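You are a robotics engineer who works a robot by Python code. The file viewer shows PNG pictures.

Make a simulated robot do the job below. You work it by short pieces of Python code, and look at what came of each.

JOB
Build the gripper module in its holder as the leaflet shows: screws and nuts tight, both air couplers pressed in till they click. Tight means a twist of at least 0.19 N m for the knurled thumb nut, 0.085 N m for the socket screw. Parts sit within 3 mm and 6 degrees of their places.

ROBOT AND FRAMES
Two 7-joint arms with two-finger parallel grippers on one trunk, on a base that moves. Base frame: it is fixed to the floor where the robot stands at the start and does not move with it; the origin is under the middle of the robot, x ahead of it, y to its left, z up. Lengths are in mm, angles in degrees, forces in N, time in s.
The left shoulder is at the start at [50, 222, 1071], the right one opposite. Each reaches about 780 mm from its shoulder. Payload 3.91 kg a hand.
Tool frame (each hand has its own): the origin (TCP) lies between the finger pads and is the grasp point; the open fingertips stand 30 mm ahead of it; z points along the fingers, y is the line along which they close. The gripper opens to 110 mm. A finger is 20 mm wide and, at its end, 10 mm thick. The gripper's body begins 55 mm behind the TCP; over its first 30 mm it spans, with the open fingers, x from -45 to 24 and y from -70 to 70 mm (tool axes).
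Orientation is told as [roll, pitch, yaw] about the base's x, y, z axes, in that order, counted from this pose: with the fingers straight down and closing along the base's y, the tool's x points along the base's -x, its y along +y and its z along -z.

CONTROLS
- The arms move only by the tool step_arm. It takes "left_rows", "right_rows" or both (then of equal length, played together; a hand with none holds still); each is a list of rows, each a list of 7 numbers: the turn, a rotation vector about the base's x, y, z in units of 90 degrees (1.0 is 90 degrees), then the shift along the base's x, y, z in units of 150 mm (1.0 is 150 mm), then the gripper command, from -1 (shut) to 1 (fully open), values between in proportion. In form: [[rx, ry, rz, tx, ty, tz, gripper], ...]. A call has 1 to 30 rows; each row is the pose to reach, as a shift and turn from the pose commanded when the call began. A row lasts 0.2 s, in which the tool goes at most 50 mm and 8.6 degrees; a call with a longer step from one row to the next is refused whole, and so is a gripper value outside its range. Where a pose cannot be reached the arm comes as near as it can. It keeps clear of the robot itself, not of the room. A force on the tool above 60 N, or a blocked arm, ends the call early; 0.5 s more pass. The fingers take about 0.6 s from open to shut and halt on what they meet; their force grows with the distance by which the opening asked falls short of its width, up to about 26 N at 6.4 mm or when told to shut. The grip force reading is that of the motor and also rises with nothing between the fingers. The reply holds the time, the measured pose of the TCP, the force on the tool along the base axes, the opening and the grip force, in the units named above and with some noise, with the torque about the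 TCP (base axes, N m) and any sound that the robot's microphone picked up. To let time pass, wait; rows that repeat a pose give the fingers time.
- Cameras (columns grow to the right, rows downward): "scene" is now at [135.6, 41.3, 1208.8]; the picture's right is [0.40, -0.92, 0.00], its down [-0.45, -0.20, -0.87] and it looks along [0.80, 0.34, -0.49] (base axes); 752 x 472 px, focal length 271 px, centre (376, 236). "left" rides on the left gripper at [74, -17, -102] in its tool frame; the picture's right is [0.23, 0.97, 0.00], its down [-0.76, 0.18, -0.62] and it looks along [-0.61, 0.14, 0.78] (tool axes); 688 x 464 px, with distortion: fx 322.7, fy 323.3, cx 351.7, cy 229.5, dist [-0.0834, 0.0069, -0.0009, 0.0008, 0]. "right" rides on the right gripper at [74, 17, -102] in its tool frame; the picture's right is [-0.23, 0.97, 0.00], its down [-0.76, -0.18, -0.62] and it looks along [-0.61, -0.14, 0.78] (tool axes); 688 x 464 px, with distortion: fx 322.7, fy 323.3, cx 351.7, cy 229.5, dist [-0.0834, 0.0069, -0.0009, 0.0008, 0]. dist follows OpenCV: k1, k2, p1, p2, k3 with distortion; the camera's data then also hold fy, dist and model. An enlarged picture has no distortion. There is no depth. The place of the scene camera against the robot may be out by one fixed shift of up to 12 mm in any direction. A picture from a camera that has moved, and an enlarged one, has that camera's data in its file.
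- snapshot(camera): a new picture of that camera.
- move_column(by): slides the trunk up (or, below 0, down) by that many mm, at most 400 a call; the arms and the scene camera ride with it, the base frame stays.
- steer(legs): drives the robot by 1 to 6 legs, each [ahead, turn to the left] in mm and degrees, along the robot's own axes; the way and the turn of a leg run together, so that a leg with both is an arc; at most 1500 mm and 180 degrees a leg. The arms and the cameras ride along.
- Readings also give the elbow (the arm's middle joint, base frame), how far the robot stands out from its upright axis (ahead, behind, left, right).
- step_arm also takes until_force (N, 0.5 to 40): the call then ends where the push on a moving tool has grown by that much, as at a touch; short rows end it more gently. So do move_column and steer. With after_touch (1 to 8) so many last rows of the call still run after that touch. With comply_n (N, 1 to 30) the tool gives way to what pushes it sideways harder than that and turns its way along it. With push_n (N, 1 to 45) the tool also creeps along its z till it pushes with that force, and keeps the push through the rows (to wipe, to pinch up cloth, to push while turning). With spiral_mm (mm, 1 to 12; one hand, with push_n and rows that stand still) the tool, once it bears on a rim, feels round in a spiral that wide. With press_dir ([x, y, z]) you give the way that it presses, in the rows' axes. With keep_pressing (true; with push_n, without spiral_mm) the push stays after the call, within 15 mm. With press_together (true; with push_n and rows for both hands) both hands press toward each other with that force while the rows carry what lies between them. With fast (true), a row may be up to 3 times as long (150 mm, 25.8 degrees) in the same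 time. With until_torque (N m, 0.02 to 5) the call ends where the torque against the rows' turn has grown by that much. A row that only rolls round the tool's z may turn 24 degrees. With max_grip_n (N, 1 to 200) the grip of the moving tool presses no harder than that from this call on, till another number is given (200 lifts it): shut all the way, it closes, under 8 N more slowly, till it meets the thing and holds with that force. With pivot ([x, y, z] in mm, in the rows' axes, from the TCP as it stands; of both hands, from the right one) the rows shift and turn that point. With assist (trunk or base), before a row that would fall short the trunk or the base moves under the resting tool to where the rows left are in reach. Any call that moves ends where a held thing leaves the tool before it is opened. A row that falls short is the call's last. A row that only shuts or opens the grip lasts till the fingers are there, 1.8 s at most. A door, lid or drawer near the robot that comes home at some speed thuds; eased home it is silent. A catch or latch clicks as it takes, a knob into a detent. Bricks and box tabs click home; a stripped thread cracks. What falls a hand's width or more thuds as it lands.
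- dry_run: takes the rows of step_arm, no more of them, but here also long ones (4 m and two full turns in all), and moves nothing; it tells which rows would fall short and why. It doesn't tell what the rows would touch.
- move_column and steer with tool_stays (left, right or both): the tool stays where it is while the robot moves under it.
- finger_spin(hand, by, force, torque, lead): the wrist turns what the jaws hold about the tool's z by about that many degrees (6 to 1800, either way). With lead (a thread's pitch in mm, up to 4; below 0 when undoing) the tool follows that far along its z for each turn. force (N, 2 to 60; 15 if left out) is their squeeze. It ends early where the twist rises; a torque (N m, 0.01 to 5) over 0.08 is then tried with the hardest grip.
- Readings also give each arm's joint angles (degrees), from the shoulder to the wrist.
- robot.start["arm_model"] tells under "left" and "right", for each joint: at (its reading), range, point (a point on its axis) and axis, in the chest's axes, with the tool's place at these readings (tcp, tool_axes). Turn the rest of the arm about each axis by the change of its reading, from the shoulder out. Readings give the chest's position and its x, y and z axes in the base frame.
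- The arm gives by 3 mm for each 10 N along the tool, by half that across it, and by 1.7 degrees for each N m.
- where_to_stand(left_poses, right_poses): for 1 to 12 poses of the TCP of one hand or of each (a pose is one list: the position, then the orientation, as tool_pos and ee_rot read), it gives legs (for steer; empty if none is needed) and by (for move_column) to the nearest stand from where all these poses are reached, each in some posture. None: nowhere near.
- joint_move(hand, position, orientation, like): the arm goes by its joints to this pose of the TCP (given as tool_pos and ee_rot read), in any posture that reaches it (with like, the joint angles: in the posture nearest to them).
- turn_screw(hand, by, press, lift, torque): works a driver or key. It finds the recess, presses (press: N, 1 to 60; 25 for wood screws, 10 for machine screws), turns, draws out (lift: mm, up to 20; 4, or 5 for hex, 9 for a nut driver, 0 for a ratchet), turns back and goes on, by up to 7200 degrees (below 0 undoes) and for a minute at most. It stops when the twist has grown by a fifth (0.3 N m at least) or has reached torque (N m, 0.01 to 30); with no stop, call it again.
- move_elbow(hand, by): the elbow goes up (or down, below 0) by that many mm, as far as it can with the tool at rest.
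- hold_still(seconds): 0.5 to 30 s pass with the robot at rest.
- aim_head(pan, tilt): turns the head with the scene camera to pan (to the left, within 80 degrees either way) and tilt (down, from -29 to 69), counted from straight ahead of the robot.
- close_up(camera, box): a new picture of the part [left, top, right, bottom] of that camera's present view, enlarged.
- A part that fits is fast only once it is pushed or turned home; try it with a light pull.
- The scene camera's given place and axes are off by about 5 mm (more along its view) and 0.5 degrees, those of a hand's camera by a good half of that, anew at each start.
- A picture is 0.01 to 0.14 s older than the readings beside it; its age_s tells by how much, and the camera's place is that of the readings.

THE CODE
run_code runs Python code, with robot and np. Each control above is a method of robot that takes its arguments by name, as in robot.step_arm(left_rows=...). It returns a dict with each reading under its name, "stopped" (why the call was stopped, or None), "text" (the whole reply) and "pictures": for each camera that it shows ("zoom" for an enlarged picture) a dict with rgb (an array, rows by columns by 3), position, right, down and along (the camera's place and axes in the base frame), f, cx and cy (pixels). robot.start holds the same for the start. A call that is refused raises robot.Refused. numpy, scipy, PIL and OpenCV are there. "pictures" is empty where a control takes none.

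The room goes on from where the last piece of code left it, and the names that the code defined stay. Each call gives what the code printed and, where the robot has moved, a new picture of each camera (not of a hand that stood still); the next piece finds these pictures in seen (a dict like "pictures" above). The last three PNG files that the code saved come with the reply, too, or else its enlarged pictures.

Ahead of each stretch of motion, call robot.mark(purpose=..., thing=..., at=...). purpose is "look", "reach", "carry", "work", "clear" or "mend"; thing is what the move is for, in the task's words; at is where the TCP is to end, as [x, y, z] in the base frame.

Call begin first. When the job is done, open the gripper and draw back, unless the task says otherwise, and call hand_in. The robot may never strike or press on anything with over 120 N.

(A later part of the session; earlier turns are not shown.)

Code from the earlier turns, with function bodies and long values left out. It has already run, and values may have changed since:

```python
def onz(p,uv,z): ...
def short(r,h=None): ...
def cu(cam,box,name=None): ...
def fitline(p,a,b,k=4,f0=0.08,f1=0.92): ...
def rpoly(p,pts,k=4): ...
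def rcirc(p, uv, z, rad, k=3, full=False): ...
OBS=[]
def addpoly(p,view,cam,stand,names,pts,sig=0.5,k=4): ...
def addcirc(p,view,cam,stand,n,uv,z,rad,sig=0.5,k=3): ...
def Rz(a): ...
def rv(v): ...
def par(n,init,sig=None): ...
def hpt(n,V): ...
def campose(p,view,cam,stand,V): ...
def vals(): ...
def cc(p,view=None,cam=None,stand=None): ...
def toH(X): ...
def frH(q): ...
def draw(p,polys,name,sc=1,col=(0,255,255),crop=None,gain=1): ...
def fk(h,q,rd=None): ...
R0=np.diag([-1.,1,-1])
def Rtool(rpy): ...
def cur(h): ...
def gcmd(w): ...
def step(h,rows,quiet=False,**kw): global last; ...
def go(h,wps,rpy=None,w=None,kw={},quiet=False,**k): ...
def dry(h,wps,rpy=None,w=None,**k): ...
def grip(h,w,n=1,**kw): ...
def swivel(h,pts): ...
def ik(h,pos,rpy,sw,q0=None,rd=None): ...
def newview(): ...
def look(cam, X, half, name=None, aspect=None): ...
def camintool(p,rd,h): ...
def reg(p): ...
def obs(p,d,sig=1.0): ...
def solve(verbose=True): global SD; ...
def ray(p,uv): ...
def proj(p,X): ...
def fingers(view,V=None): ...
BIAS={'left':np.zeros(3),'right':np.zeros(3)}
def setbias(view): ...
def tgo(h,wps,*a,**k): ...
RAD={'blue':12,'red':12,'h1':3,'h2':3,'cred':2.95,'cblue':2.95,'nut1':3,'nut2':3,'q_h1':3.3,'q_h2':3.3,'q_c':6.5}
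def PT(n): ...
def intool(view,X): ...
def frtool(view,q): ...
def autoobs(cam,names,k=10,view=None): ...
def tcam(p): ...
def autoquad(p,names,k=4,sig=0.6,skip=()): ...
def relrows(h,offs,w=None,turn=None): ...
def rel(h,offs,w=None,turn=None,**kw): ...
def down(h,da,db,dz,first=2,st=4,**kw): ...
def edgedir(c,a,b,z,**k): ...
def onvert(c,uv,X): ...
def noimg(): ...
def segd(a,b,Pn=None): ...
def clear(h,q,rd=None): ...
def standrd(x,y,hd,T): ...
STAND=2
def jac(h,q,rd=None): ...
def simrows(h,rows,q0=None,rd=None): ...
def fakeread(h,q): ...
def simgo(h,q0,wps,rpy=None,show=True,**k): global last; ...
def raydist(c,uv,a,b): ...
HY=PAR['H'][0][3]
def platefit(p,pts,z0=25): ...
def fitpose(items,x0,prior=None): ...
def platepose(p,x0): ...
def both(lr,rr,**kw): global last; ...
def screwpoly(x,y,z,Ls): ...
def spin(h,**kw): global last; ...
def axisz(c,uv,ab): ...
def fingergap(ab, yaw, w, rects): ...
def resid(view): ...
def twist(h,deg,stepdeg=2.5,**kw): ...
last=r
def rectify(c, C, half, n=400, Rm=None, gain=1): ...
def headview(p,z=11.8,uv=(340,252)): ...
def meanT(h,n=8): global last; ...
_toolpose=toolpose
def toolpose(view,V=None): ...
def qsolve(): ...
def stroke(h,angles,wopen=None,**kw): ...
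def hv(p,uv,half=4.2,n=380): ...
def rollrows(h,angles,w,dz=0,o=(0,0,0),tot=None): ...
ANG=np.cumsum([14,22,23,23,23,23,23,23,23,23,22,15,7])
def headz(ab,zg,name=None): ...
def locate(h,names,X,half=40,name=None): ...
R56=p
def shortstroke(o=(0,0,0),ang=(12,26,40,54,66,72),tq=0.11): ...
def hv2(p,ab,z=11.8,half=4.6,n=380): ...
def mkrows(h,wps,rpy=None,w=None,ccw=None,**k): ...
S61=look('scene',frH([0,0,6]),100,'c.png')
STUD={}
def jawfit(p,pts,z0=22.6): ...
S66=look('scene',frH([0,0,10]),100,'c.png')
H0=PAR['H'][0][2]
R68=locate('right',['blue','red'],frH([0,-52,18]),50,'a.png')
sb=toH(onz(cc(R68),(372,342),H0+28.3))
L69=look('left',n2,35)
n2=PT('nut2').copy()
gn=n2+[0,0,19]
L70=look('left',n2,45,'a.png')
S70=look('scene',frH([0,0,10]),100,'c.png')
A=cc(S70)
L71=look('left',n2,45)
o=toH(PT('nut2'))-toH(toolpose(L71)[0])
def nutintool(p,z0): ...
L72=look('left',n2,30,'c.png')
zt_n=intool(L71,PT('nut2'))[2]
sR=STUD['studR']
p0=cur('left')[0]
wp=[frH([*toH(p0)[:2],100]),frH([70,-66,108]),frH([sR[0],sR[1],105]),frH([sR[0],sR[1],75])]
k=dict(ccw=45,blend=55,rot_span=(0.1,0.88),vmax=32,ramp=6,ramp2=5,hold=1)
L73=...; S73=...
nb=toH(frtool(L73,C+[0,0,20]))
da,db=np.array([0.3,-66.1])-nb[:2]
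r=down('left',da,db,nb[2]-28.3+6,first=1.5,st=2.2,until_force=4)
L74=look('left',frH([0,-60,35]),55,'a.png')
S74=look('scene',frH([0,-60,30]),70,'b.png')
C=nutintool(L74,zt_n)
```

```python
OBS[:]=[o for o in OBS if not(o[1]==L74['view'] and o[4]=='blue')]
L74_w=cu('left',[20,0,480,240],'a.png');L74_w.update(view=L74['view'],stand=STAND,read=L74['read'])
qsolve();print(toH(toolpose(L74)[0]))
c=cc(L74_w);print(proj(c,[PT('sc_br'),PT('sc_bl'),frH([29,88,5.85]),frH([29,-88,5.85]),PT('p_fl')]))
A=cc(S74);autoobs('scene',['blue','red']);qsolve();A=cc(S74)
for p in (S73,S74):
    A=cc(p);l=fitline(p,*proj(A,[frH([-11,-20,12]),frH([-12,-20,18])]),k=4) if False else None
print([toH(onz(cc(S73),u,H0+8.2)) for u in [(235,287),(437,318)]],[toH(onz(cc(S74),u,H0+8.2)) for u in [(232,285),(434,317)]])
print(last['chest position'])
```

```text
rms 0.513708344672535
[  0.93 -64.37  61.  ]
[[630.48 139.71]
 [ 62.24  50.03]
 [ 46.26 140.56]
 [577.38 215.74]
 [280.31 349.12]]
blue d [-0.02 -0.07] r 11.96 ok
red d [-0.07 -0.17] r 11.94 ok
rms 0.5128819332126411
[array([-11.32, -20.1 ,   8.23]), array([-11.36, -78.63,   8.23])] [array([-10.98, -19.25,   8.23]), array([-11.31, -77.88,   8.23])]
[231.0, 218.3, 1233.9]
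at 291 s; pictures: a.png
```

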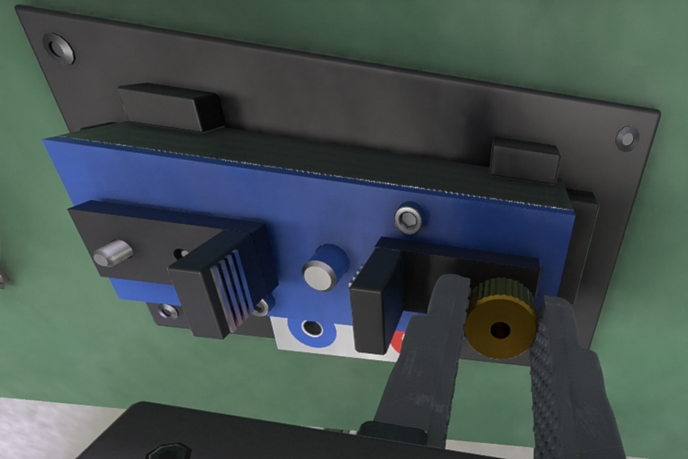

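```python
robot.mark(purpose='work',thing='right thumb nut: turn it down',at=frH([0.2,-67,56.5]).tolist())
r=rel('left',[[-0.3,-1.2,0.3],[-0.6,-2.5,0.5],[-0.6,-2.5,0.5]])
def lockL(name=None,X=None):
    newview();autoobs('left',['hd2'],k=10);p=look('left',frH([0,-60,35]) if X is None else X,55,name);reg(p);qsolve()
    T=tcam(p);q,rr,C=rcirc(T,proj(T,[0,0,zt_n])[0],zt_n,3.3,10,full=True);q,rr,C=rcirc(T,q,zt_n,3.3,3,full=True)
    print('   tool',toH(toolpose(p)[0]),'nut in tool',C,round(rr,3));return p
L75=lockL()
r=step('left',rollrows('left',ANG,0,0.73),until_torque=0.1,fast=True);print(clear('left',last['left_joint angles']))
assert not r['stopped']
newview();autoobs('scene',['blue','red']);S76=look('scene',frH([0,-60,30]),70,'c.png')
r=step('left',rollrows('left',[0]+list(-ANG),30.5))
L77=lockL('a.png')
autoobs('scene',['blue','red']);S77=look('scene',frH([0,-60,30]),70,'b.png');qsolve()
```

```text
t=292.1 stopped=None
 left pos [523.0, 335.9, 933.8] rot [-0.2, 0.0, -165.1] F [-1.6, 0.2, -0.3] T [-0.05, 0.07, 0.0] w 23.6 gf 26.7
   q [93.9, 33.3, -119.3, 128.1, -104.8, 67.0, 110.2] elbow [529.3, 599.5, 1241.6]
  >> ["left joints allow a turn about the tool's z of: [290.0, -60.0]"]
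hd2 d [-0.07 -0.31] r 3.31 ok
rms 0.5127834873442433
   tool [  0.66 -66.44  60.29] nut in tool [-0.09 -0.16 18.11] 3.31
t=295.1 stopped=None
 left pos [523.5, 336.1, 933.7] rot [-0.2, 0.0, -69.2] F [-0.9, 0.1, -0.7] T [0.02, -0.01, 0.03] w 23.6 gf 25.6
   q [104.6, 27.0, -130.5, 128.1, -100.9, 55.5, -151.1] elbow [536.5, 569.8, 1288.5]
  >> ["left joints allow a turn about the tool's z of: [20.0, -330.0]"]
[220. 212. 278.]
blue d [-0.15 -0.2 ] r 11.95 ok
red d [-0.21 -0.28] r 11.93 ok
t=298.8 stopped=None
 left pos [523.0, 336.1, 933.6] rot [0.1, 0.0, -165.0] F [-1.1, -0.5, -0.6] T [-0.03, 0.03, -0.03] w 30.7 gf 0.0
   q [83.3, 37.3, -108.2, 128.4, -108.5, 76.1, 107.6] elbow [514.1, 613.1, 1197.7]
  >> ["left joints allow a turn about the tool's z of: [290.0, -70.0]"]
hd2 d [0.14 0.87] r 3.21 ok
rms 0.5116431643657785
   tool [  0.29 -67.09  60.45] nut in tool [-0.4   0.13 18.11] 3.319
blue d [-0.12 -0.11] r 11.95 ok
red d [-0.19 -0.17] r 11.94 ok
rms 0.510818451901847
at 299 s; pictures: scene, left, c.png, a.png, b.png
```

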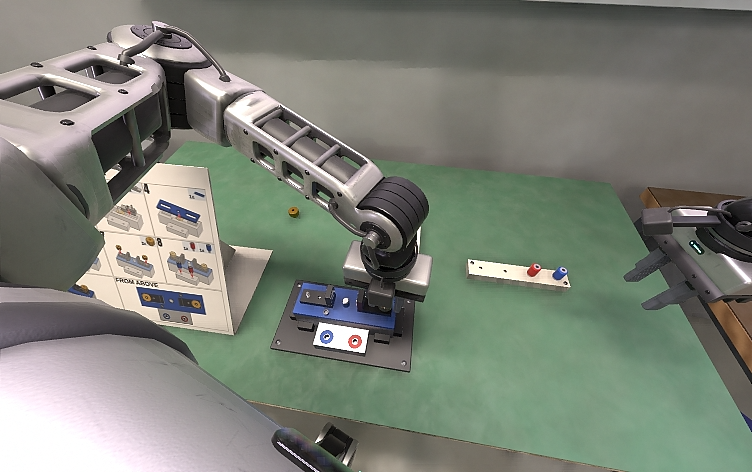

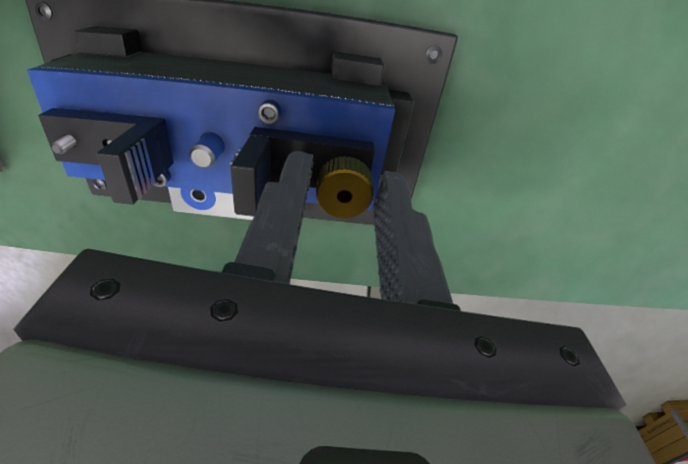

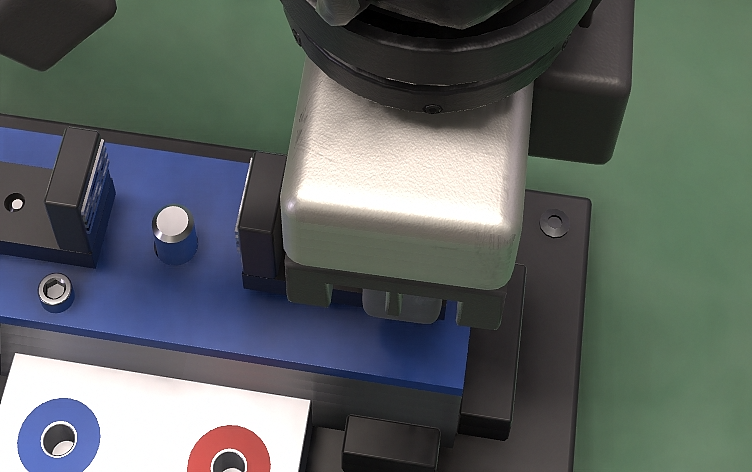

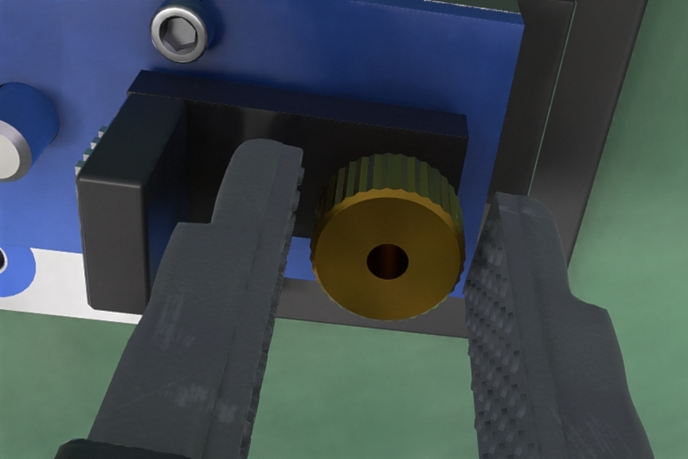

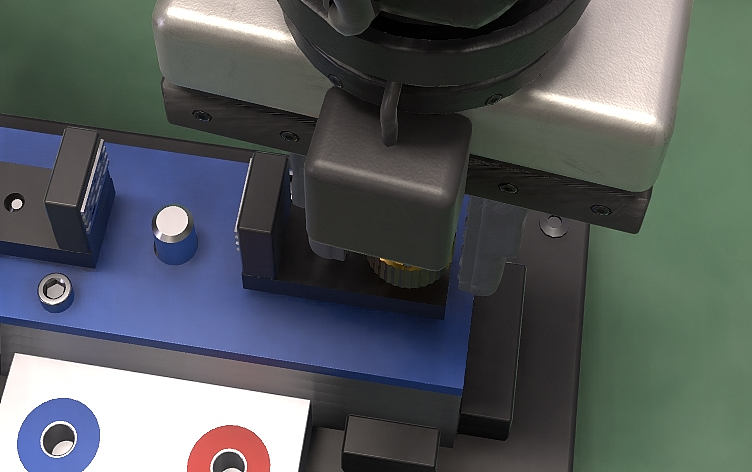

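```python
print([toH(onz(cc(S77),u,H0+8.2)) for u in [(242,289),(444,319)]])
nst=1
for k in range(7):
    r=grip('left',0,quiet=True)
    if not 22.5<r['left_gripper_width']<24.6: print('odd width',r['left_gripper_width']);break
    r=step('left',rollrows('left',ANG,0,0.73,o=(0,0.6 if k==0 else 0,0)),until_torque=0.22,fast=True);nst+=1
    if r['stopped'] or k==6 or abs(r['left_force'][2])>4: break
    r=step('left',rollrows('left',[0]+list(-ANG),30.5),quiet=True);cl=clear('left',last['left_joint angles']);print(cl,r['left_elbow'])
    p=lockL()
    if np.hypot(*(toH(toolpose(p)[0])[:2]-[0.2,-66.8]))>1.5 or cl.min()<95: print('drift');break
print('strokes',nst)
newview();L83=look('left',frH([0,-60,30]),55,'a.png');autoobs('scene',['blue','red']);S83=look('scene',frH([0,-60,30]),70,'b.png');qsolve()
```

```text
[array([-11.47, -22.46,   8.24]), array([-11.22, -80.76,   8.24])]
  >> ["left joints allow a turn about the tool's z of: [290.0, -70.0]"]
t=302.3 stopped=None
 left pos [522.8, 335.8, 932.6] rot [-0.1, 0.0, -69.3] F [-0.9, -0.2, 0.1] T [0.01, -0.03, 0.04] w 23.8 gf 25.9
   q [104.1, 27.2, -130.3, 128.2, -101.4, 55.9, -150.9] elbow [537.8, 572.6, 1286.5]
  >> ["left joints allow a turn about the tool's z of: [20.0, -330.0]"]
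  >> ["left joints allow a turn about the tool's z of: [290.0, -70.0]"]
[121. 120. 275.] [513.8, 614.6, 1196.9]
hd2 d [-0.48  0.28] r 3.20 ok
rms 0.5111409500836572
   tool [  2.14 -67.23  58.89] nut in tool [-1.3  -0.27 18.11] 3.314
drift
strokes 2
blue d [-0.09 -0.16] r 11.95 ok
red d [-0.15 -0.23] r 11.95 ok
rms 0.5103117985948046
at 306 s; pictures: scene, a.png, b.png
```

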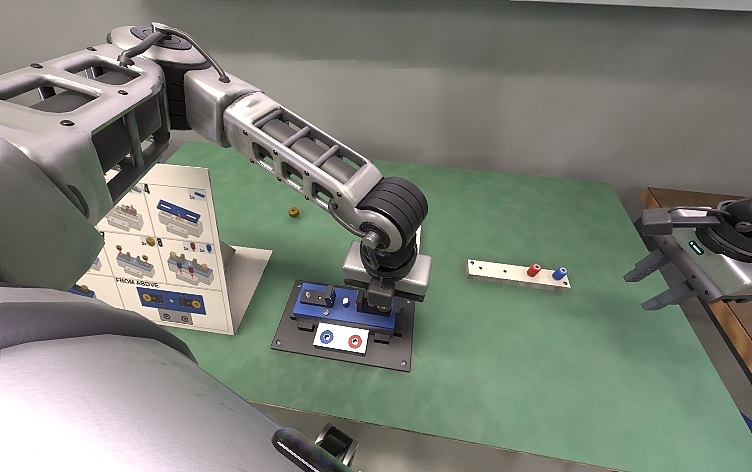

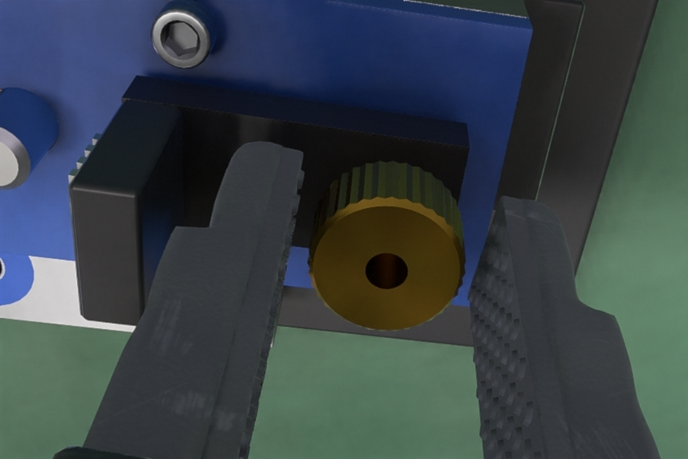

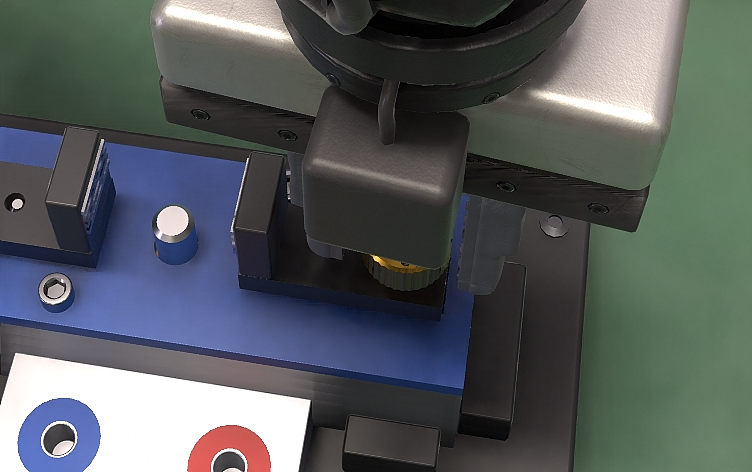

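```python
def nutoff(p):
    T=tcam(p);q,rr,C=rcirc(T,proj(T,[0,0,zt_n])[0],zt_n,3.3,10,full=True);q,rr,C=rcirc(T,q,zt_n,3.3,3,full=True)
    Rt=Rtool(last['left_ee_rot'])@R0;o=(Rt@[C[0],C[1],0])@Rz(HY);o[2]=0
    return o,rr
def runnut(p,nst,n,lock,btarget):
    for k in range(n):
        o,rr=nutoff(p);print('offset',o,round(rr,2))
        if np.abs(o).max()>2.2 or abs(rr-3.32)>0.12: print('odd offset');return nst,False
        o=o*0.7 if np.abs(o).max()>0.45 else o*0
        r=step('left',relrows('left',[o])*(1 if o.any() else 0)+relrows('left',[o],w=0),quiet=True)
        if not 22.5<r['left_gripper_width']<24.6: print('odd width',r['left_gripper_width']);return nst,False
        r=step('left',rollrows('left',ANG,0,0.73),until_torque=0.22,fast=True);nst+=1
        if r['stopped'] or k==n-1 or abs(r['left_force'][2])>4.5: return nst,bool(r['stopped'])
        r=step('left',rollrows('left',[0]+list(-ANG),30.5),quiet=True);cl=clear('left',last['left_joint angles']);print(cl,r['left_elbow'])
        p=lock()
        if np.hypot(*(toH(toolpose(p)[0])[:2]-[0.2,btarget]))>2.4 or cl.min()<95: print('drift');return nst,False
nst,ok=runnut(L83,2,6,lockL,-67);print(nst,ok)
newview();L90=look('left',frH([0,-60,30]),55,'a.png');autoobs('scene',['blue','red']);S90=look('scene',frH([0,-60,30]),70,'b.png');qsolve()
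```

```text
offset [-1.26  0.4   0.  ] 3.31
  >> ["left joints allow a turn about the tool's z of: [290.0, -70.0]"]
t=309.4 stopped=None
 left pos [522.0, 335.8, 931.9] rot [0.1, 0.1, -69.1] F [-0.6, 0.6, 0.0] T [0.0, -0.01, 0.02] w 24.0 gf 26.6
   q [104.5, 26.8, -130.7, 128.4, -101.6, 55.7, -150.2] elbow [538.6, 572.2, 1288.4]
  >> ["left joints allow a turn about the tool's z of: [20.0, -330.0]"]
  >> ["left joints allow a turn about the tool's z of: [290.0, -70.0]"]
[120. 120. 275.] [514.9, 614.3, 1192.9]
hd2 d [0.16 0.13] r 3.31 ok
rms 0.5102794543328497
   tool [ -0.29 -66.31  58.06] nut in tool [ 0.44  0.05 18.11] 3.311
offset [ 0.43 -0.09  0.  ] 3.31
  >> ["left joints allow a turn about the tool's z of: [290.0, -70.0]"]
t=316.7 stopped=None
 left pos [521.8, 336.7, 930.8] rot [0.1, 0.1, -68.9] F [-0.8, 0.5, -0.2] T [-0.05, -0.01, -0.04] w 24.1 gf 25.9
   q [102.3, 28.5, -128.5, 128.5, -102.5, 58.2, -150.6] elbow [537.5, 579.6, 1278.9]
  >> ["left joints allow a turn about the tool's z of: [20.0, -330.0]"]
  >> ["left joints allow a turn about the tool's z of: [290.0, -70.0]"]
[106. 106. 275.] [508.3, 619.4, 1178.9]
hd2 d [-0.78  0.07] r 3.30 ok
rms 0.5104079420390948
   tool [  0.69 -66.84  57.59] nut in tool [ 0.41 -0.56 18.11] 3.296
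offset [0.46 0.52 0.  ] 3.3
  >> ["left joints allow a turn about the tool's z of: [290.0, -70.0]"]
t=324.5 stopped=None
 left pos [522.1, 336.0, 930.6] rot [-0.1, 0.0, -69.1] F [0.6, -0.1, -0.4] T [0.07, -0.08, 0.03] w 23.4 gf 25.9
   q [102.4, 28.3, -128.9, 128.2, -102.3, 57.5, -151.1] elbow [537.7, 578.8, 1279.7]
  >> ["left joints allow a turn about the tool's z of: [20.0, -330.0]"]
  >> ["left joints allow a turn about the tool's z of: [290.0, -70.0]"]
[103. 103. 274.] [511.0, 619.6, 1181.3]
hd2 d [0.08 0.44] r 3.26 ok
rms 0.5104369065602326
   tool [  0.03 -65.96  56.47] nut in tool [-0.27 -0.35 18.11] 3.312
offset [-0.23  0.38  0.  ] 3.31
  >> ["left joints allow a turn about the tool's z of: [290.0, -70.0]"]
t=330.4 stopped=stopped in row 9 (left hand): the torque grew by the amount asked; the commanded pose is now the measured one
 left pos [522.8, 335.4, 929.6] rot [0.0, -0.2, 51.5] F [-0.2, 0.2, -0.4] T [-0.02, -0.05, -0.05] w 23.4 gf 25.9
   q [92.2, 34.0, -118.3, 128.2, -106.1, 67.9, -33.3] elbow [530.6, 602.2, 1233.7]
  >> ["left joints allow a turn about the tool's z of: [140.0, -210.0]", 'stopped in row 9 (left hand): the torque grew by the amount asked; the commanded pose is now the measured one']
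6 True
blue d [-0.06 -0.23] r 11.95 ok
red d [-0.13 -0.32] r 11.94 ok
rms 0.5096508055900574
at 330 s; pictures: scene, left, a.png, b.png
```

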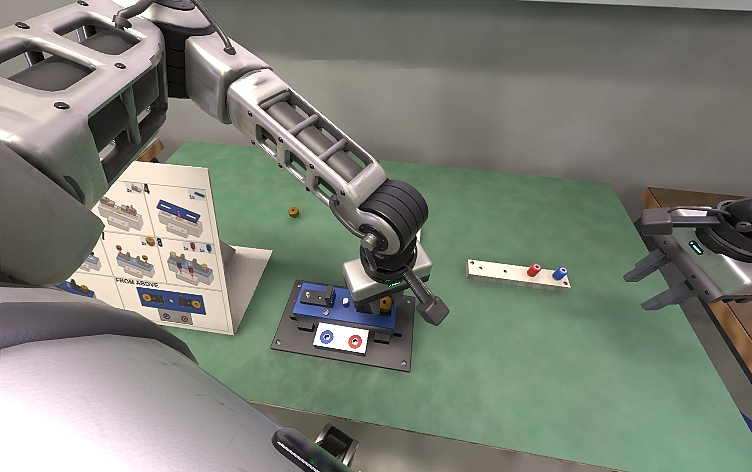

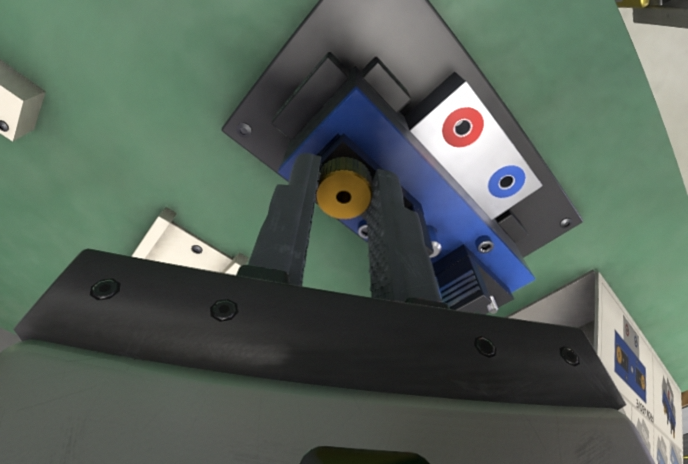

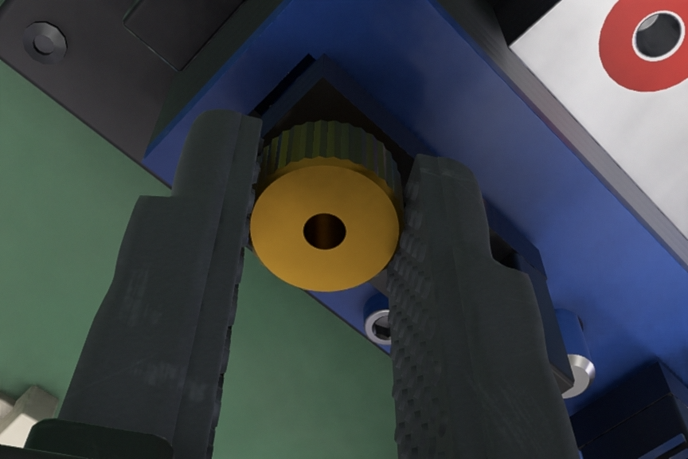

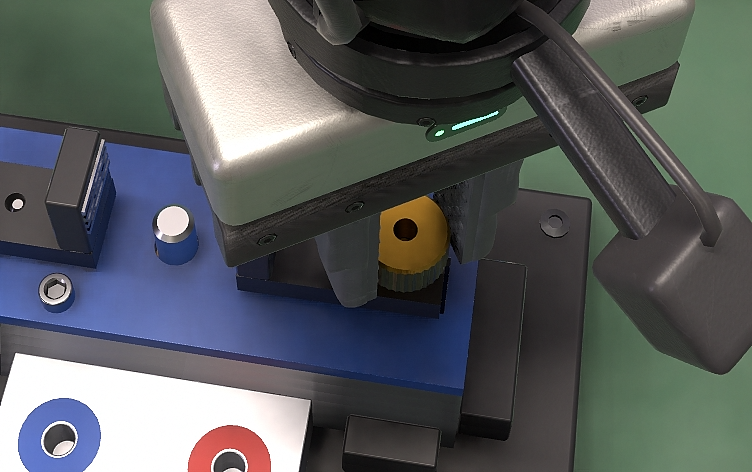

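```python
robot.mark(purpose='work',thing='right thumb nut: tighten',at=frH([0.2,-67,56.3]).tolist())
r=step('left',rollrows('left',list(range(6,67,6)),0),until_torque=0.23,fast=True)
assert r['stopped']
r=step('left',rollrows('left',[12,24,31,34],0)+rollrows('left',[34],30.5))
L91=locate('left',['blue','red'],frH([0,-60,30]),55,'a.png')
autoobs('scene',['blue','red']);S91=look('scene',frH([0,-60,30]),70,'b.png');qsolve()
```

```text
t=331.2 stopped=stopped in row 3 (left hand): the torque grew by the amount asked; the commanded pose is now the measured one
 left pos [522.7, 335.8, 929.6] rot [-0.1, -0.1, 48.0] F [0.2, 1.3, -0.5] T [0.01, 0.0, -0.04] w 23.5 gf 26.3
   q [92.2, 34.0, -118.3, 128.3, -106.2, 67.9, -36.6] elbow [527.4, 600.4, 1236.1]
  >> ["left joints allow a turn about the tool's z of: [140.0, -220.0]", 'stopped in row 3 (left hand): the torque grew by the amount asked; the commanded pose is now the measured one']
t=332.4 stopped=None
 left pos [522.8, 335.2, 929.1] rot [0.0, -0.2, 14.0] F [-0.2, 0.0, -0.1] T [0.0, 0.04, 0.0] w 30.1 gf 0.1
   q [94.9, 32.5, -121.4, 128.1, -105.4, 65.1, -69.7] elbow [529.1, 595.1, 1244.1]
  >> ["left joints allow a turn about the tool's z of: [110.0, -250.0]"]
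blue d [-0.25  0.11] r 11.90 ok
red d [-0.43  0.25] r 11.89 ok
rms 0.5099718992589498
tool [ -0.53 -67.29  55.7 ] [ 0.08 -0.17 14.03]
blue d [ 0.01 -0.03] r 11.95 ok
red d [-0.09 -0.14] r 11.94 ok
rms 0.5092363987431476
at 332 s; pictures: scene, left, a.png, b.png
```

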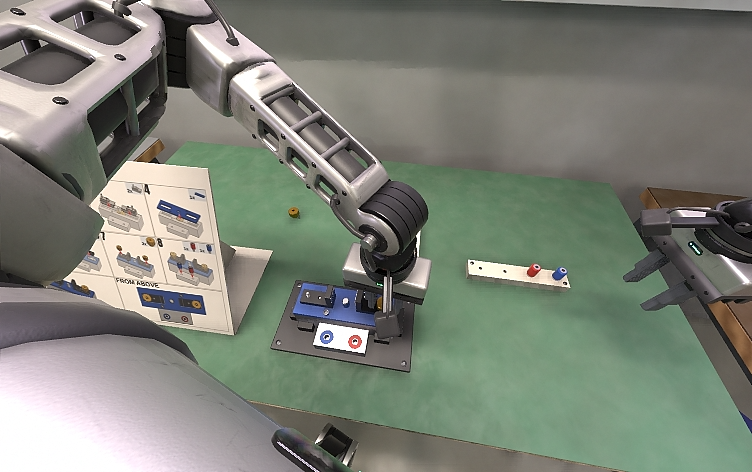

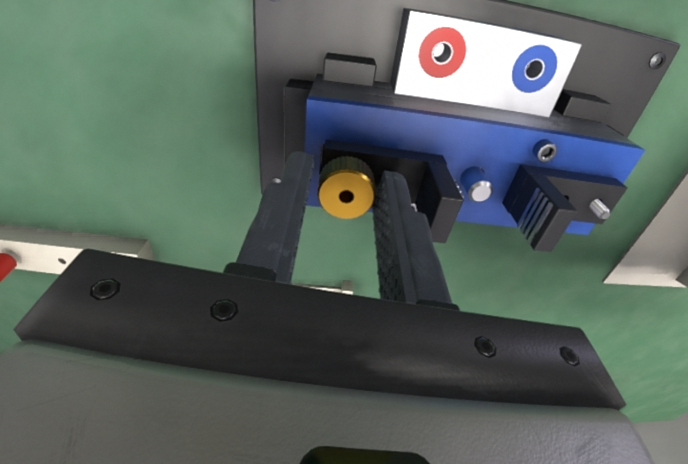

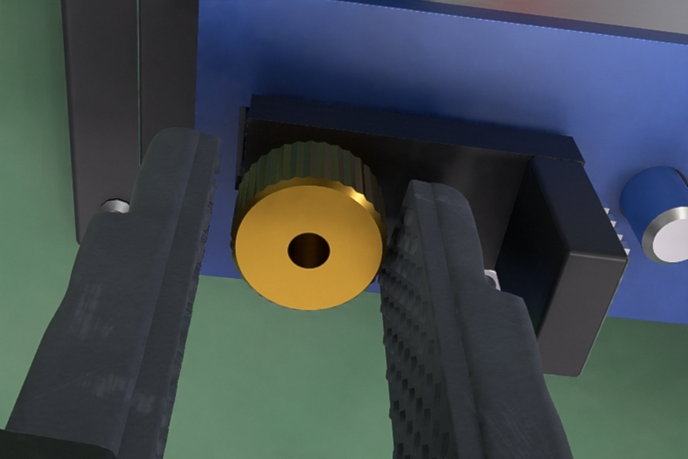

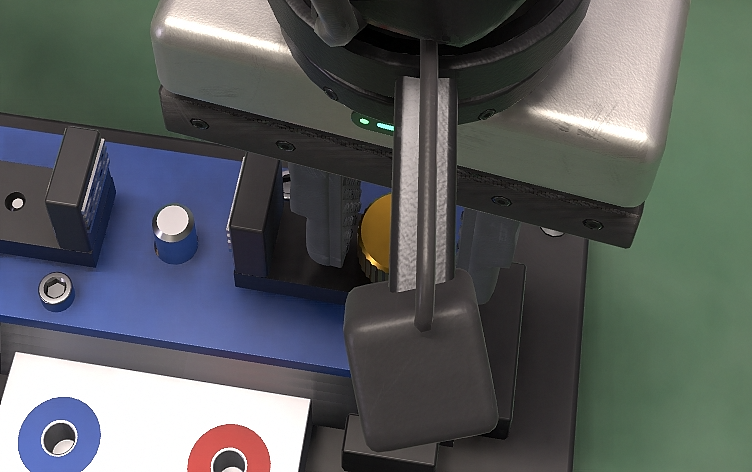

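```python
print('nutR',toH(onz(cc(L91),(308.5,250.5),H0+38.2)))
n1=PT('nut1').copy();gn=n1+[0,0,18.3];BIAS['left']=np.zeros(3)
wl=[frH([-0.3,-67,112]),frH([190,60,112]),n1+[0,0,115]]
k=dict(blend=28,rot_span=(0.12,1),w_span=(0.3,0.7),vmax=36,ramp=3,ramp2=3)
ql=simgo('left',None,wl,[0,0,105],**k)
assert min(clear('left',q).min() for q in ql)>90
robot.mark(purpose='reach',thing='near knurled thumb nut (step 7)',at=gn.tolist())
r=tgo('left',wl,[0,0,105],41,**k)
ql=simgo('left',None,[gn],vmax=30)
if clear('left',ql[-1]).min()<72:
    r=robot.move_elbow(hand='left',by=45);last=r;short(r,'left')
    ql=simgo('left',None,[gn],vmax=30)
assert clear('left',ql[-1]).min()>64
r=tgo('left',[gn+[0,0,14]],vmax=26,ramp2=4,hold=1);print(clear('left',last['left_joint angles']))
RAD['nut1']=3.33
newview();autoobs('left',['nut1'],k=12);L92=look('left',n1,45,'a.png');reg(L92)
autoobs('scene',['blue','red']);S92=look('scene',frH([0,0,10]),100,'c.png');qsolve()
print(intool(L92,PT('nut1')),last['chest position']);ql=simgo('left',None,[gn],vmax=30)
```

```text
nutR [ -0.48 -66.43  38.19]
   [  0. -66.  91.] [ 100.   34. -118.  131.  -99.   68.  -71.] sw 18 m 13 [192. 188. 276.]
   [ 41. -39. 112.] [ 104.   43. -118.  129.  -94.   69.  -73.] sw 18 m 15 [200. 186. 250.]
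   [ 89.  -6. 112.] [ 105.   51. -119.  123.  -92.   70.  -72.] sw 17 m 21 [200. 171. 222.]
   [138.  26. 112.] [ 105.   56. -120.  115.  -90.   71.  -70.] sw 17 m 27 [198. 158. 196.]
   [184.  61. 111.] [ 105.   58. -120.  105.  -87.   71.  -68.] sw 17 m 27 [197. 148. 178.]
   [209. 112. 100.] [ 104.   63. -122.  100.  -87.   70.  -65.] sw 17 m 25 [194. 131. 151.]
   [228. 165.  87.] [ 103.   68. -123.   93.  -86.   69.  -61.] sw 18 m 24 [193. 120. 137.]
   [238. 192.  81.] [ 102.   69. -123.   89.  -85.   68.  -59.] sw 19 m 24 [192. 117. 139.]
   [238. 192.  81.] [ 102.   69. -123.   89.  -85.   68.  -59.] sw 19 m 24 [192. 117. 139.]
t=336.1 stopped=None
 left pos [652.9, 660.7, 955.9] rot [0.1, 0.1, 105.2] F [0.2, 0.3, -0.4] T [0.0, 0.03, 0.02] w 39.9 gf 0.1
   q [102.0, 69.1, -122.4, 89.0, -85.0, 69.0, -58.9] elbow [386.9, 716.1, 1248.2]
  >> ["left joints allow a turn about the tool's z of: [110.0, -230.0]"]
   [237. 192.  48.] [  97.   67. -124.   86.  -85.   63.  -59.] sw 22 m 23 [179.  96. 139.]
   [238. 192.  -4.] [  90.   63. -125.   81.  -84.   56.  -60.] sw 28 m 22 [157.  69. 141.]
   [238. 192. -16.] [  88.   62. -125.   79.  -83.   54.  -61.] sw 29 m 22 [151.  64. 143.]
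t=337.0 stopped=None
 left pos [653.0, 660.2, 955.8] rot [0.1, 0.0, 105.1] F [-0.7, -0.5, 0.6] T [0.01, -0.01, 0.01] w 39.9 gf 0.1
   q [114.6, 64.5, -141.4, 88.9, -77.6, 61.9, -60.0] elbow [403.7, 708.0, 1278.7]
   [237. 191.  48.] [ 109.   62. -142.   86.  -77.   56.  -60.] sw 33 m 5 [202. 108. 138.]
   [237. 192.  -3.] [  99.   58. -141.   81.  -75.   49.  -62.] sw 39 m 6 [176.  81. 140.]
   [238. 192. -15.] [  97.   57. -141.   79.  -75.   47.  -63.] sw 40 m 6 [170.  76. 142.]
t=338.9 stopped=None
 left pos [653.8, 663.8, 871.2] rot [0.1, 0.0, 105.1] F [0.0, 0.3, -0.1] T [0.03, -0.03, -0.03] w 39.9 gf 0.1
   q [89.8, 63.2, -124.3, 81.0, -83.9, 56.0, -60.7] elbow [415.9, 705.3, 1221.9]
  >> ["left joints allow a turn about the tool's z of: [110.0, -230.0]"]
[159.  71. 140.]
nut1 d [0.11 0.12] r 3.35 ok
blue d [ 0.08 -0.15] r 11.95 ok
red d [ 0.01 -0.21] r 11.93 ok
rms 0.5081606074867959
[ 2.64 -0.07 31.92] [231.1, 219.0, 1233.6]
   [238. 191. -15.] [  88.   62. -124.   80.  -84.   54.  -61.] sw 29 m 23 [152.  64. 142.]
   [238. 191. -15.] [  88.   62. -124.   80.  -84.   54.  -61.] sw 29 m 23 [152.  64. 142.]
at 339 s; pictures: scene, left, a.png, c.png
```

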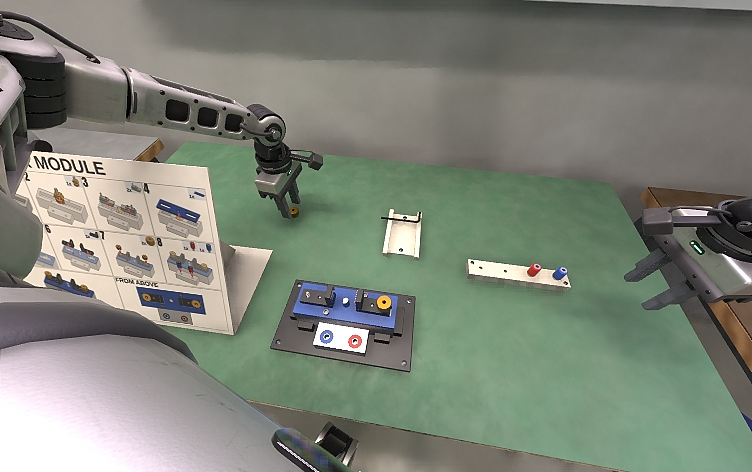

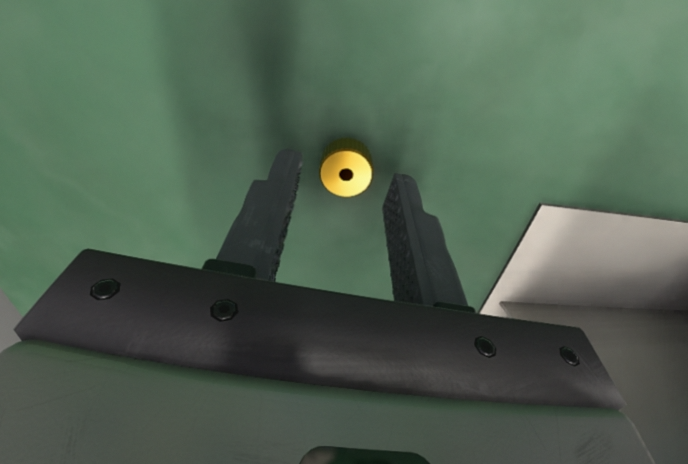

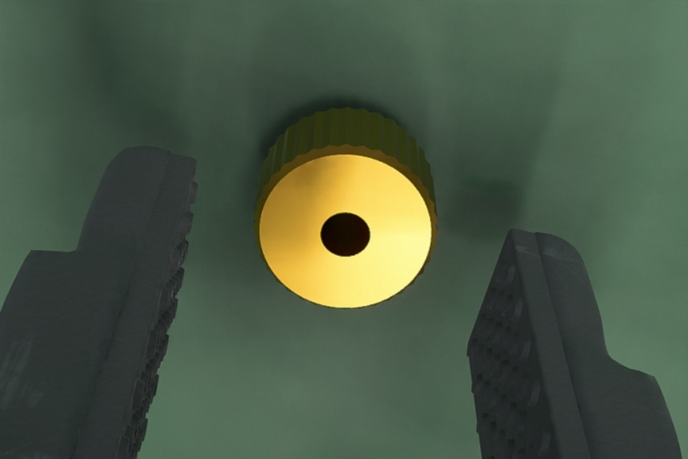

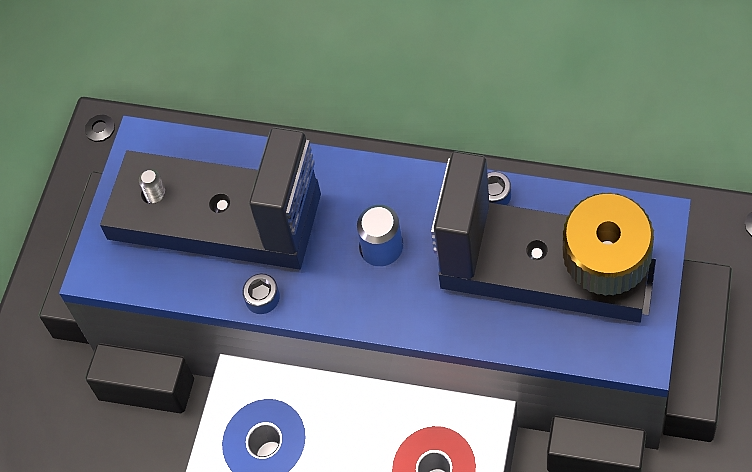

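```python
import inspect
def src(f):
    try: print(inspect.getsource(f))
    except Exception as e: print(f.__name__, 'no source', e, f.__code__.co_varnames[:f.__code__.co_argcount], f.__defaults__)
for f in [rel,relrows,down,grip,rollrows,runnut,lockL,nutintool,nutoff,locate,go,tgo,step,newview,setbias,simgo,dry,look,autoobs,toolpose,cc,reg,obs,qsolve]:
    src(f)
print(last['text'] if 'text' in last else last.keys())
```

```text
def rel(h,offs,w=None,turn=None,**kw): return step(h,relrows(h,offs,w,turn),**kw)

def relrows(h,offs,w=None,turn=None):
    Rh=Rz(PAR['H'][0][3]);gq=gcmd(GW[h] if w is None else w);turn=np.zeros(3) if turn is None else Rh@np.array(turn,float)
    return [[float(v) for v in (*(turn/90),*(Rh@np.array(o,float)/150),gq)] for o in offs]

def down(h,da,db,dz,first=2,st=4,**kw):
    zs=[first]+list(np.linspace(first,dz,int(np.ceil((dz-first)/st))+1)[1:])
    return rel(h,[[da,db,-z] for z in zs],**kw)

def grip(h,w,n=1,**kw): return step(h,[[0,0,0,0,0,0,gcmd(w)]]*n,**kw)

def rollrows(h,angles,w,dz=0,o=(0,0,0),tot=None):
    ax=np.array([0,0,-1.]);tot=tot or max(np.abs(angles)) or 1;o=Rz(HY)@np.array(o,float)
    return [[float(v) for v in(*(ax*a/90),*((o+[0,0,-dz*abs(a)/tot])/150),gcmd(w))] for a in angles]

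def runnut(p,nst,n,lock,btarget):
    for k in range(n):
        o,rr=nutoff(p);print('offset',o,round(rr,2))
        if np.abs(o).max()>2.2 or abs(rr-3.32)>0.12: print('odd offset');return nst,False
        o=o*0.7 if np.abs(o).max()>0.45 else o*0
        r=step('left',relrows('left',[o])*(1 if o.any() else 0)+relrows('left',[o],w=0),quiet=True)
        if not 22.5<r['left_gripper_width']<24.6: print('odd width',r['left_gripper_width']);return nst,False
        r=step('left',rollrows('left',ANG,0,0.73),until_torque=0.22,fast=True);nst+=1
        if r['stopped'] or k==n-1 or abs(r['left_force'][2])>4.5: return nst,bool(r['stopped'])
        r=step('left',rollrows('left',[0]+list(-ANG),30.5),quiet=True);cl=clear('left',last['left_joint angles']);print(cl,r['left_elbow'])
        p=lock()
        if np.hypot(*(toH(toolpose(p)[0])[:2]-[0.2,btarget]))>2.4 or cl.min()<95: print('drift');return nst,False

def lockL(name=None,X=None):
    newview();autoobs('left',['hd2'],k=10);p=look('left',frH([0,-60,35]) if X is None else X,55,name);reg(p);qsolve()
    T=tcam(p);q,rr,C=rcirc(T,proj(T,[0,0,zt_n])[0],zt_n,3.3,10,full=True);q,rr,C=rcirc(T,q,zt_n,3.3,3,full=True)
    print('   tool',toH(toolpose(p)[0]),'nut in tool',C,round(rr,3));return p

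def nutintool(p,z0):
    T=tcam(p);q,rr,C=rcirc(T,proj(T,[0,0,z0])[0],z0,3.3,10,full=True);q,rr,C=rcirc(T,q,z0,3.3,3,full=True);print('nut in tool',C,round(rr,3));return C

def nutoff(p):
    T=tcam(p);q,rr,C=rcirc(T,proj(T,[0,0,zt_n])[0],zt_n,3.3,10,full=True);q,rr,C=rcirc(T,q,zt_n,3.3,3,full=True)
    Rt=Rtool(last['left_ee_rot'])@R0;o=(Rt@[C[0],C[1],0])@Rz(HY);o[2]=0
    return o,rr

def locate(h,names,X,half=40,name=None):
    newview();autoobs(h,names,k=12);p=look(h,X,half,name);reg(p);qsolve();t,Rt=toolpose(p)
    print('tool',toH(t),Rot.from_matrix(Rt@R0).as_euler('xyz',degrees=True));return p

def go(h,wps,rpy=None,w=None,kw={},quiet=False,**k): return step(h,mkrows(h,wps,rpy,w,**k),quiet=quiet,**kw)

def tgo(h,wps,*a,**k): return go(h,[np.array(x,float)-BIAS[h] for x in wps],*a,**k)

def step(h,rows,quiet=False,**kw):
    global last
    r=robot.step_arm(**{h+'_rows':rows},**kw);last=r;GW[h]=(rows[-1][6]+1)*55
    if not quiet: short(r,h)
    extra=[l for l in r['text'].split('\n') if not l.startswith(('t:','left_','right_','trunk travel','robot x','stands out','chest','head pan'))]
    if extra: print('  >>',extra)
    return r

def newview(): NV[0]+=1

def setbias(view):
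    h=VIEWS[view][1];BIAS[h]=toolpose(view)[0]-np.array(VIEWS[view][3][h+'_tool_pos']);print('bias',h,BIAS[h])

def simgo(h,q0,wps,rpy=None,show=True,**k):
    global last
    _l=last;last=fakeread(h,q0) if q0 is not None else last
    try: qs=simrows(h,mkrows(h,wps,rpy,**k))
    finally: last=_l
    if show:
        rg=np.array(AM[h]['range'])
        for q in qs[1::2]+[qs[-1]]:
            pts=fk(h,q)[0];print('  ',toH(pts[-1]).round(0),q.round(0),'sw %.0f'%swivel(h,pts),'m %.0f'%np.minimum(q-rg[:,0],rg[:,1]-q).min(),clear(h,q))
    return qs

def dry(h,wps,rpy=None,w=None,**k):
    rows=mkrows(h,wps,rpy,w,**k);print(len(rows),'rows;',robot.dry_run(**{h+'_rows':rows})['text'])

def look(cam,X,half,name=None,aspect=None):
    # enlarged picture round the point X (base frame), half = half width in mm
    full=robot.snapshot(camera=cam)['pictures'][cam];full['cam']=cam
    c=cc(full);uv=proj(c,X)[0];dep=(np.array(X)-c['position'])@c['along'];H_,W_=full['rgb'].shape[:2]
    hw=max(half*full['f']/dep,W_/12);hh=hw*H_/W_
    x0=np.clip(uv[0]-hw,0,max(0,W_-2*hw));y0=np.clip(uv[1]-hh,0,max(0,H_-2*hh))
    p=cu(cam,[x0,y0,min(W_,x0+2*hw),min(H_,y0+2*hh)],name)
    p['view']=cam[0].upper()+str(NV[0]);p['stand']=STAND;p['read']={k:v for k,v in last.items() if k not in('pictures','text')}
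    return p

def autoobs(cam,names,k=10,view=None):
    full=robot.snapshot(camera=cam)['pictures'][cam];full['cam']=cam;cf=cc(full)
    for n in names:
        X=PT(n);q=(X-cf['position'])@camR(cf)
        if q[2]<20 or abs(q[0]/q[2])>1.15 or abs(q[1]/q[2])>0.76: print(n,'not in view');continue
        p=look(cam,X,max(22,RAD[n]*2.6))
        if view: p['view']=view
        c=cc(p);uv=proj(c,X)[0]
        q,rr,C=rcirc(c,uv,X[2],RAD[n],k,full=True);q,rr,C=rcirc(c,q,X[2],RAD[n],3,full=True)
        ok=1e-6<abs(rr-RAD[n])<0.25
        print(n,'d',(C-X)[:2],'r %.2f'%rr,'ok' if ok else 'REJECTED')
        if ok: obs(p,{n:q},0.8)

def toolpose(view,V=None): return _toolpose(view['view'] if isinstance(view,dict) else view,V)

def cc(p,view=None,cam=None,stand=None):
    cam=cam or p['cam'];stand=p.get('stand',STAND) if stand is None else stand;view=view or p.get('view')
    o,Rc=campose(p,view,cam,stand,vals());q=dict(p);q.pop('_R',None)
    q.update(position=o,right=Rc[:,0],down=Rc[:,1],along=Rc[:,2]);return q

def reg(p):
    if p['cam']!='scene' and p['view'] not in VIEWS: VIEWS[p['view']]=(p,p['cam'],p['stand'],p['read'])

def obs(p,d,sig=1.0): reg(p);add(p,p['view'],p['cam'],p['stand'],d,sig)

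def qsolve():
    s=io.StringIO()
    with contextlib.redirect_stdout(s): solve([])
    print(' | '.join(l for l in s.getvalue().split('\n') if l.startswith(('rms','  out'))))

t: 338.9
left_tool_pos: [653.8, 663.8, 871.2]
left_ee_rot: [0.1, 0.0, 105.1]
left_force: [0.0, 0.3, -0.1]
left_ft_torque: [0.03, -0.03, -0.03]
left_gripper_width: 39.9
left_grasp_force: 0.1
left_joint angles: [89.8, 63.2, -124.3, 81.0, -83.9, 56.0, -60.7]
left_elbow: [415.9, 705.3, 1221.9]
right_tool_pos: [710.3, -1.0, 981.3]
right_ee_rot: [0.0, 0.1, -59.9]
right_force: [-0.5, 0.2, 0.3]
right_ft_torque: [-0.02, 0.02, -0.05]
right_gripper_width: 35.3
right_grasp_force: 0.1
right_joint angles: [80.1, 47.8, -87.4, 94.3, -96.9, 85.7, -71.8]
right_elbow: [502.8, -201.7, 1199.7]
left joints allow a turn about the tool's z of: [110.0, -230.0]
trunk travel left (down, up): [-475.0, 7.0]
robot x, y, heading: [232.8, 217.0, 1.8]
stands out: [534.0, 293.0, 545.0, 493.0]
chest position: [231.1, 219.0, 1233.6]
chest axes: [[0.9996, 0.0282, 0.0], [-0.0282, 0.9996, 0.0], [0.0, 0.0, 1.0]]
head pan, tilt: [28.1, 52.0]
at 339 s; pictures: none, as the robot has not moved
```

```python
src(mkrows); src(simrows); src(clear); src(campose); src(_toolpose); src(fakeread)
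p=look('left',PT('nut1'),50,'a.png')
print(toH(PT('nut1')),toH(toolpose(L92)[0]),zt_n,BIAS)
s=robot.snapshot(camera='scene')['pictures']['scene']
from PIL import Image
Image.fromarray(s['rgb']).save('b.png')
```

```text
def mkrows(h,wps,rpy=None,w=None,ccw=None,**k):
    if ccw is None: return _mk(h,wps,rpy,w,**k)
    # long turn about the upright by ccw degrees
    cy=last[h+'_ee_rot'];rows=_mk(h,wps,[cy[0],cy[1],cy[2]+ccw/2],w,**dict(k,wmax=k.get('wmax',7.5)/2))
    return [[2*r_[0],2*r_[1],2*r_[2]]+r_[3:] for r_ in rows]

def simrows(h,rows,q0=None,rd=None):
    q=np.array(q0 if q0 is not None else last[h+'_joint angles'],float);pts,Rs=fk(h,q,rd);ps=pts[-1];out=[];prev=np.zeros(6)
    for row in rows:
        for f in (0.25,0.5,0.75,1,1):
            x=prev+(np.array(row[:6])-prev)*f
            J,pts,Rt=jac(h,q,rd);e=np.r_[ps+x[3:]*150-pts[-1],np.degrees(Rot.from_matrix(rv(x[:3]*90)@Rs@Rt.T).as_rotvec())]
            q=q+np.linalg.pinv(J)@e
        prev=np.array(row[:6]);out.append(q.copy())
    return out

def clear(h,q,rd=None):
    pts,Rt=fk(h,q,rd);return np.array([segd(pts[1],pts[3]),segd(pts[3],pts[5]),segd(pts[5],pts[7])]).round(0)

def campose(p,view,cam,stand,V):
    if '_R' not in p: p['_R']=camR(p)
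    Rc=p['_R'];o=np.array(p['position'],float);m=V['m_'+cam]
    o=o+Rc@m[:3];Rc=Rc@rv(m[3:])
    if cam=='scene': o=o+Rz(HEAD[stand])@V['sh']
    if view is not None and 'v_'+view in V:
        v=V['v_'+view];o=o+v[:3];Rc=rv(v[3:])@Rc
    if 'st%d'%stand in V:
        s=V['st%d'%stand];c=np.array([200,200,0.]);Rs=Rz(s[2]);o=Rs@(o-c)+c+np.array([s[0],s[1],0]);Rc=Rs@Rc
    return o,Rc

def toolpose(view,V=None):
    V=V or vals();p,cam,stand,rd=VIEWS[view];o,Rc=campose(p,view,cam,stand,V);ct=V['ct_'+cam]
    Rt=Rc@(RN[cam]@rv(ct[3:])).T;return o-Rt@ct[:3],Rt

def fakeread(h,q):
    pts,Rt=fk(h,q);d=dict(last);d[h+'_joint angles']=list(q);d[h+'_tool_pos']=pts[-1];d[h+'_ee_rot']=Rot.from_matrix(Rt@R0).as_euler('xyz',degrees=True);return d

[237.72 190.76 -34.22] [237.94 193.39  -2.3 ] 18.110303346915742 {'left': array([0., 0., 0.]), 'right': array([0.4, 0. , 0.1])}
at 339 s; pictures: a.png, b.png
```

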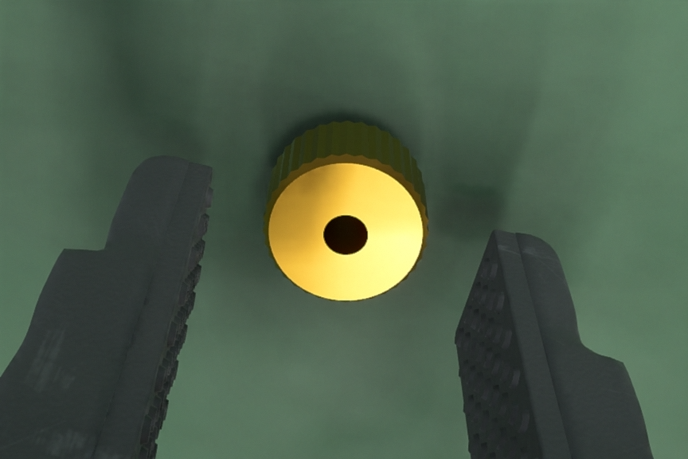

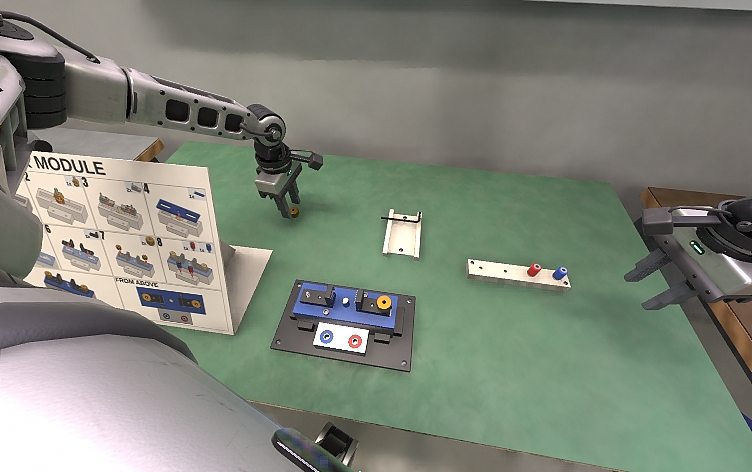

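```python
o=toH(PT('nut1')+[0,0,18.6])-toH(toolpose(L92)[0]);print(o)
robot.mark(purpose='reach',thing='knurled thumb nut',at=[float(v) for v in PT('nut1')+[0,0,18.6]])
r=rel('left',[o*[0.7,0.7,0.3],o*[1,1,0.7],o])
print(clear('left',last['left_joint angles']))
L93=locate('left',['nut1'],PT('nut1'),45,'a.png');print(intool(L93,PT('nut1')));nutintool(L93,zt_n)
```

```text
[ -0.22  -2.63 -13.32]
t=339.8 stopped=None
 left pos [654.6, 660.3, 857.6] rot [0.1, 0.0, 105.1] F [0.6, 0.5, 0.4] T [0.0, 0.0, -0.03] w 39.9 gf 0.2
   q [87.7, 61.8, -124.3, 79.6, -83.7, 54.2, -60.4] elbow [423.0, 703.2, 1214.3]
  >> ["left joints allow a turn about the tool's z of: [110.0, -230.0]"]
[152.  64. 142.]
nut1 d [ 0.02 -0.91] r 3.32 ok
rms 0.5082423180993838
tool [237.69 190.53 -15.69] [  0.12   0.04 105.07]
[-0.2  -0.05 18.6 ]
nut in tool [ 0.09 -0.08 18.11] 3.291
at 340 s; pictures: scene, left, a.png
```

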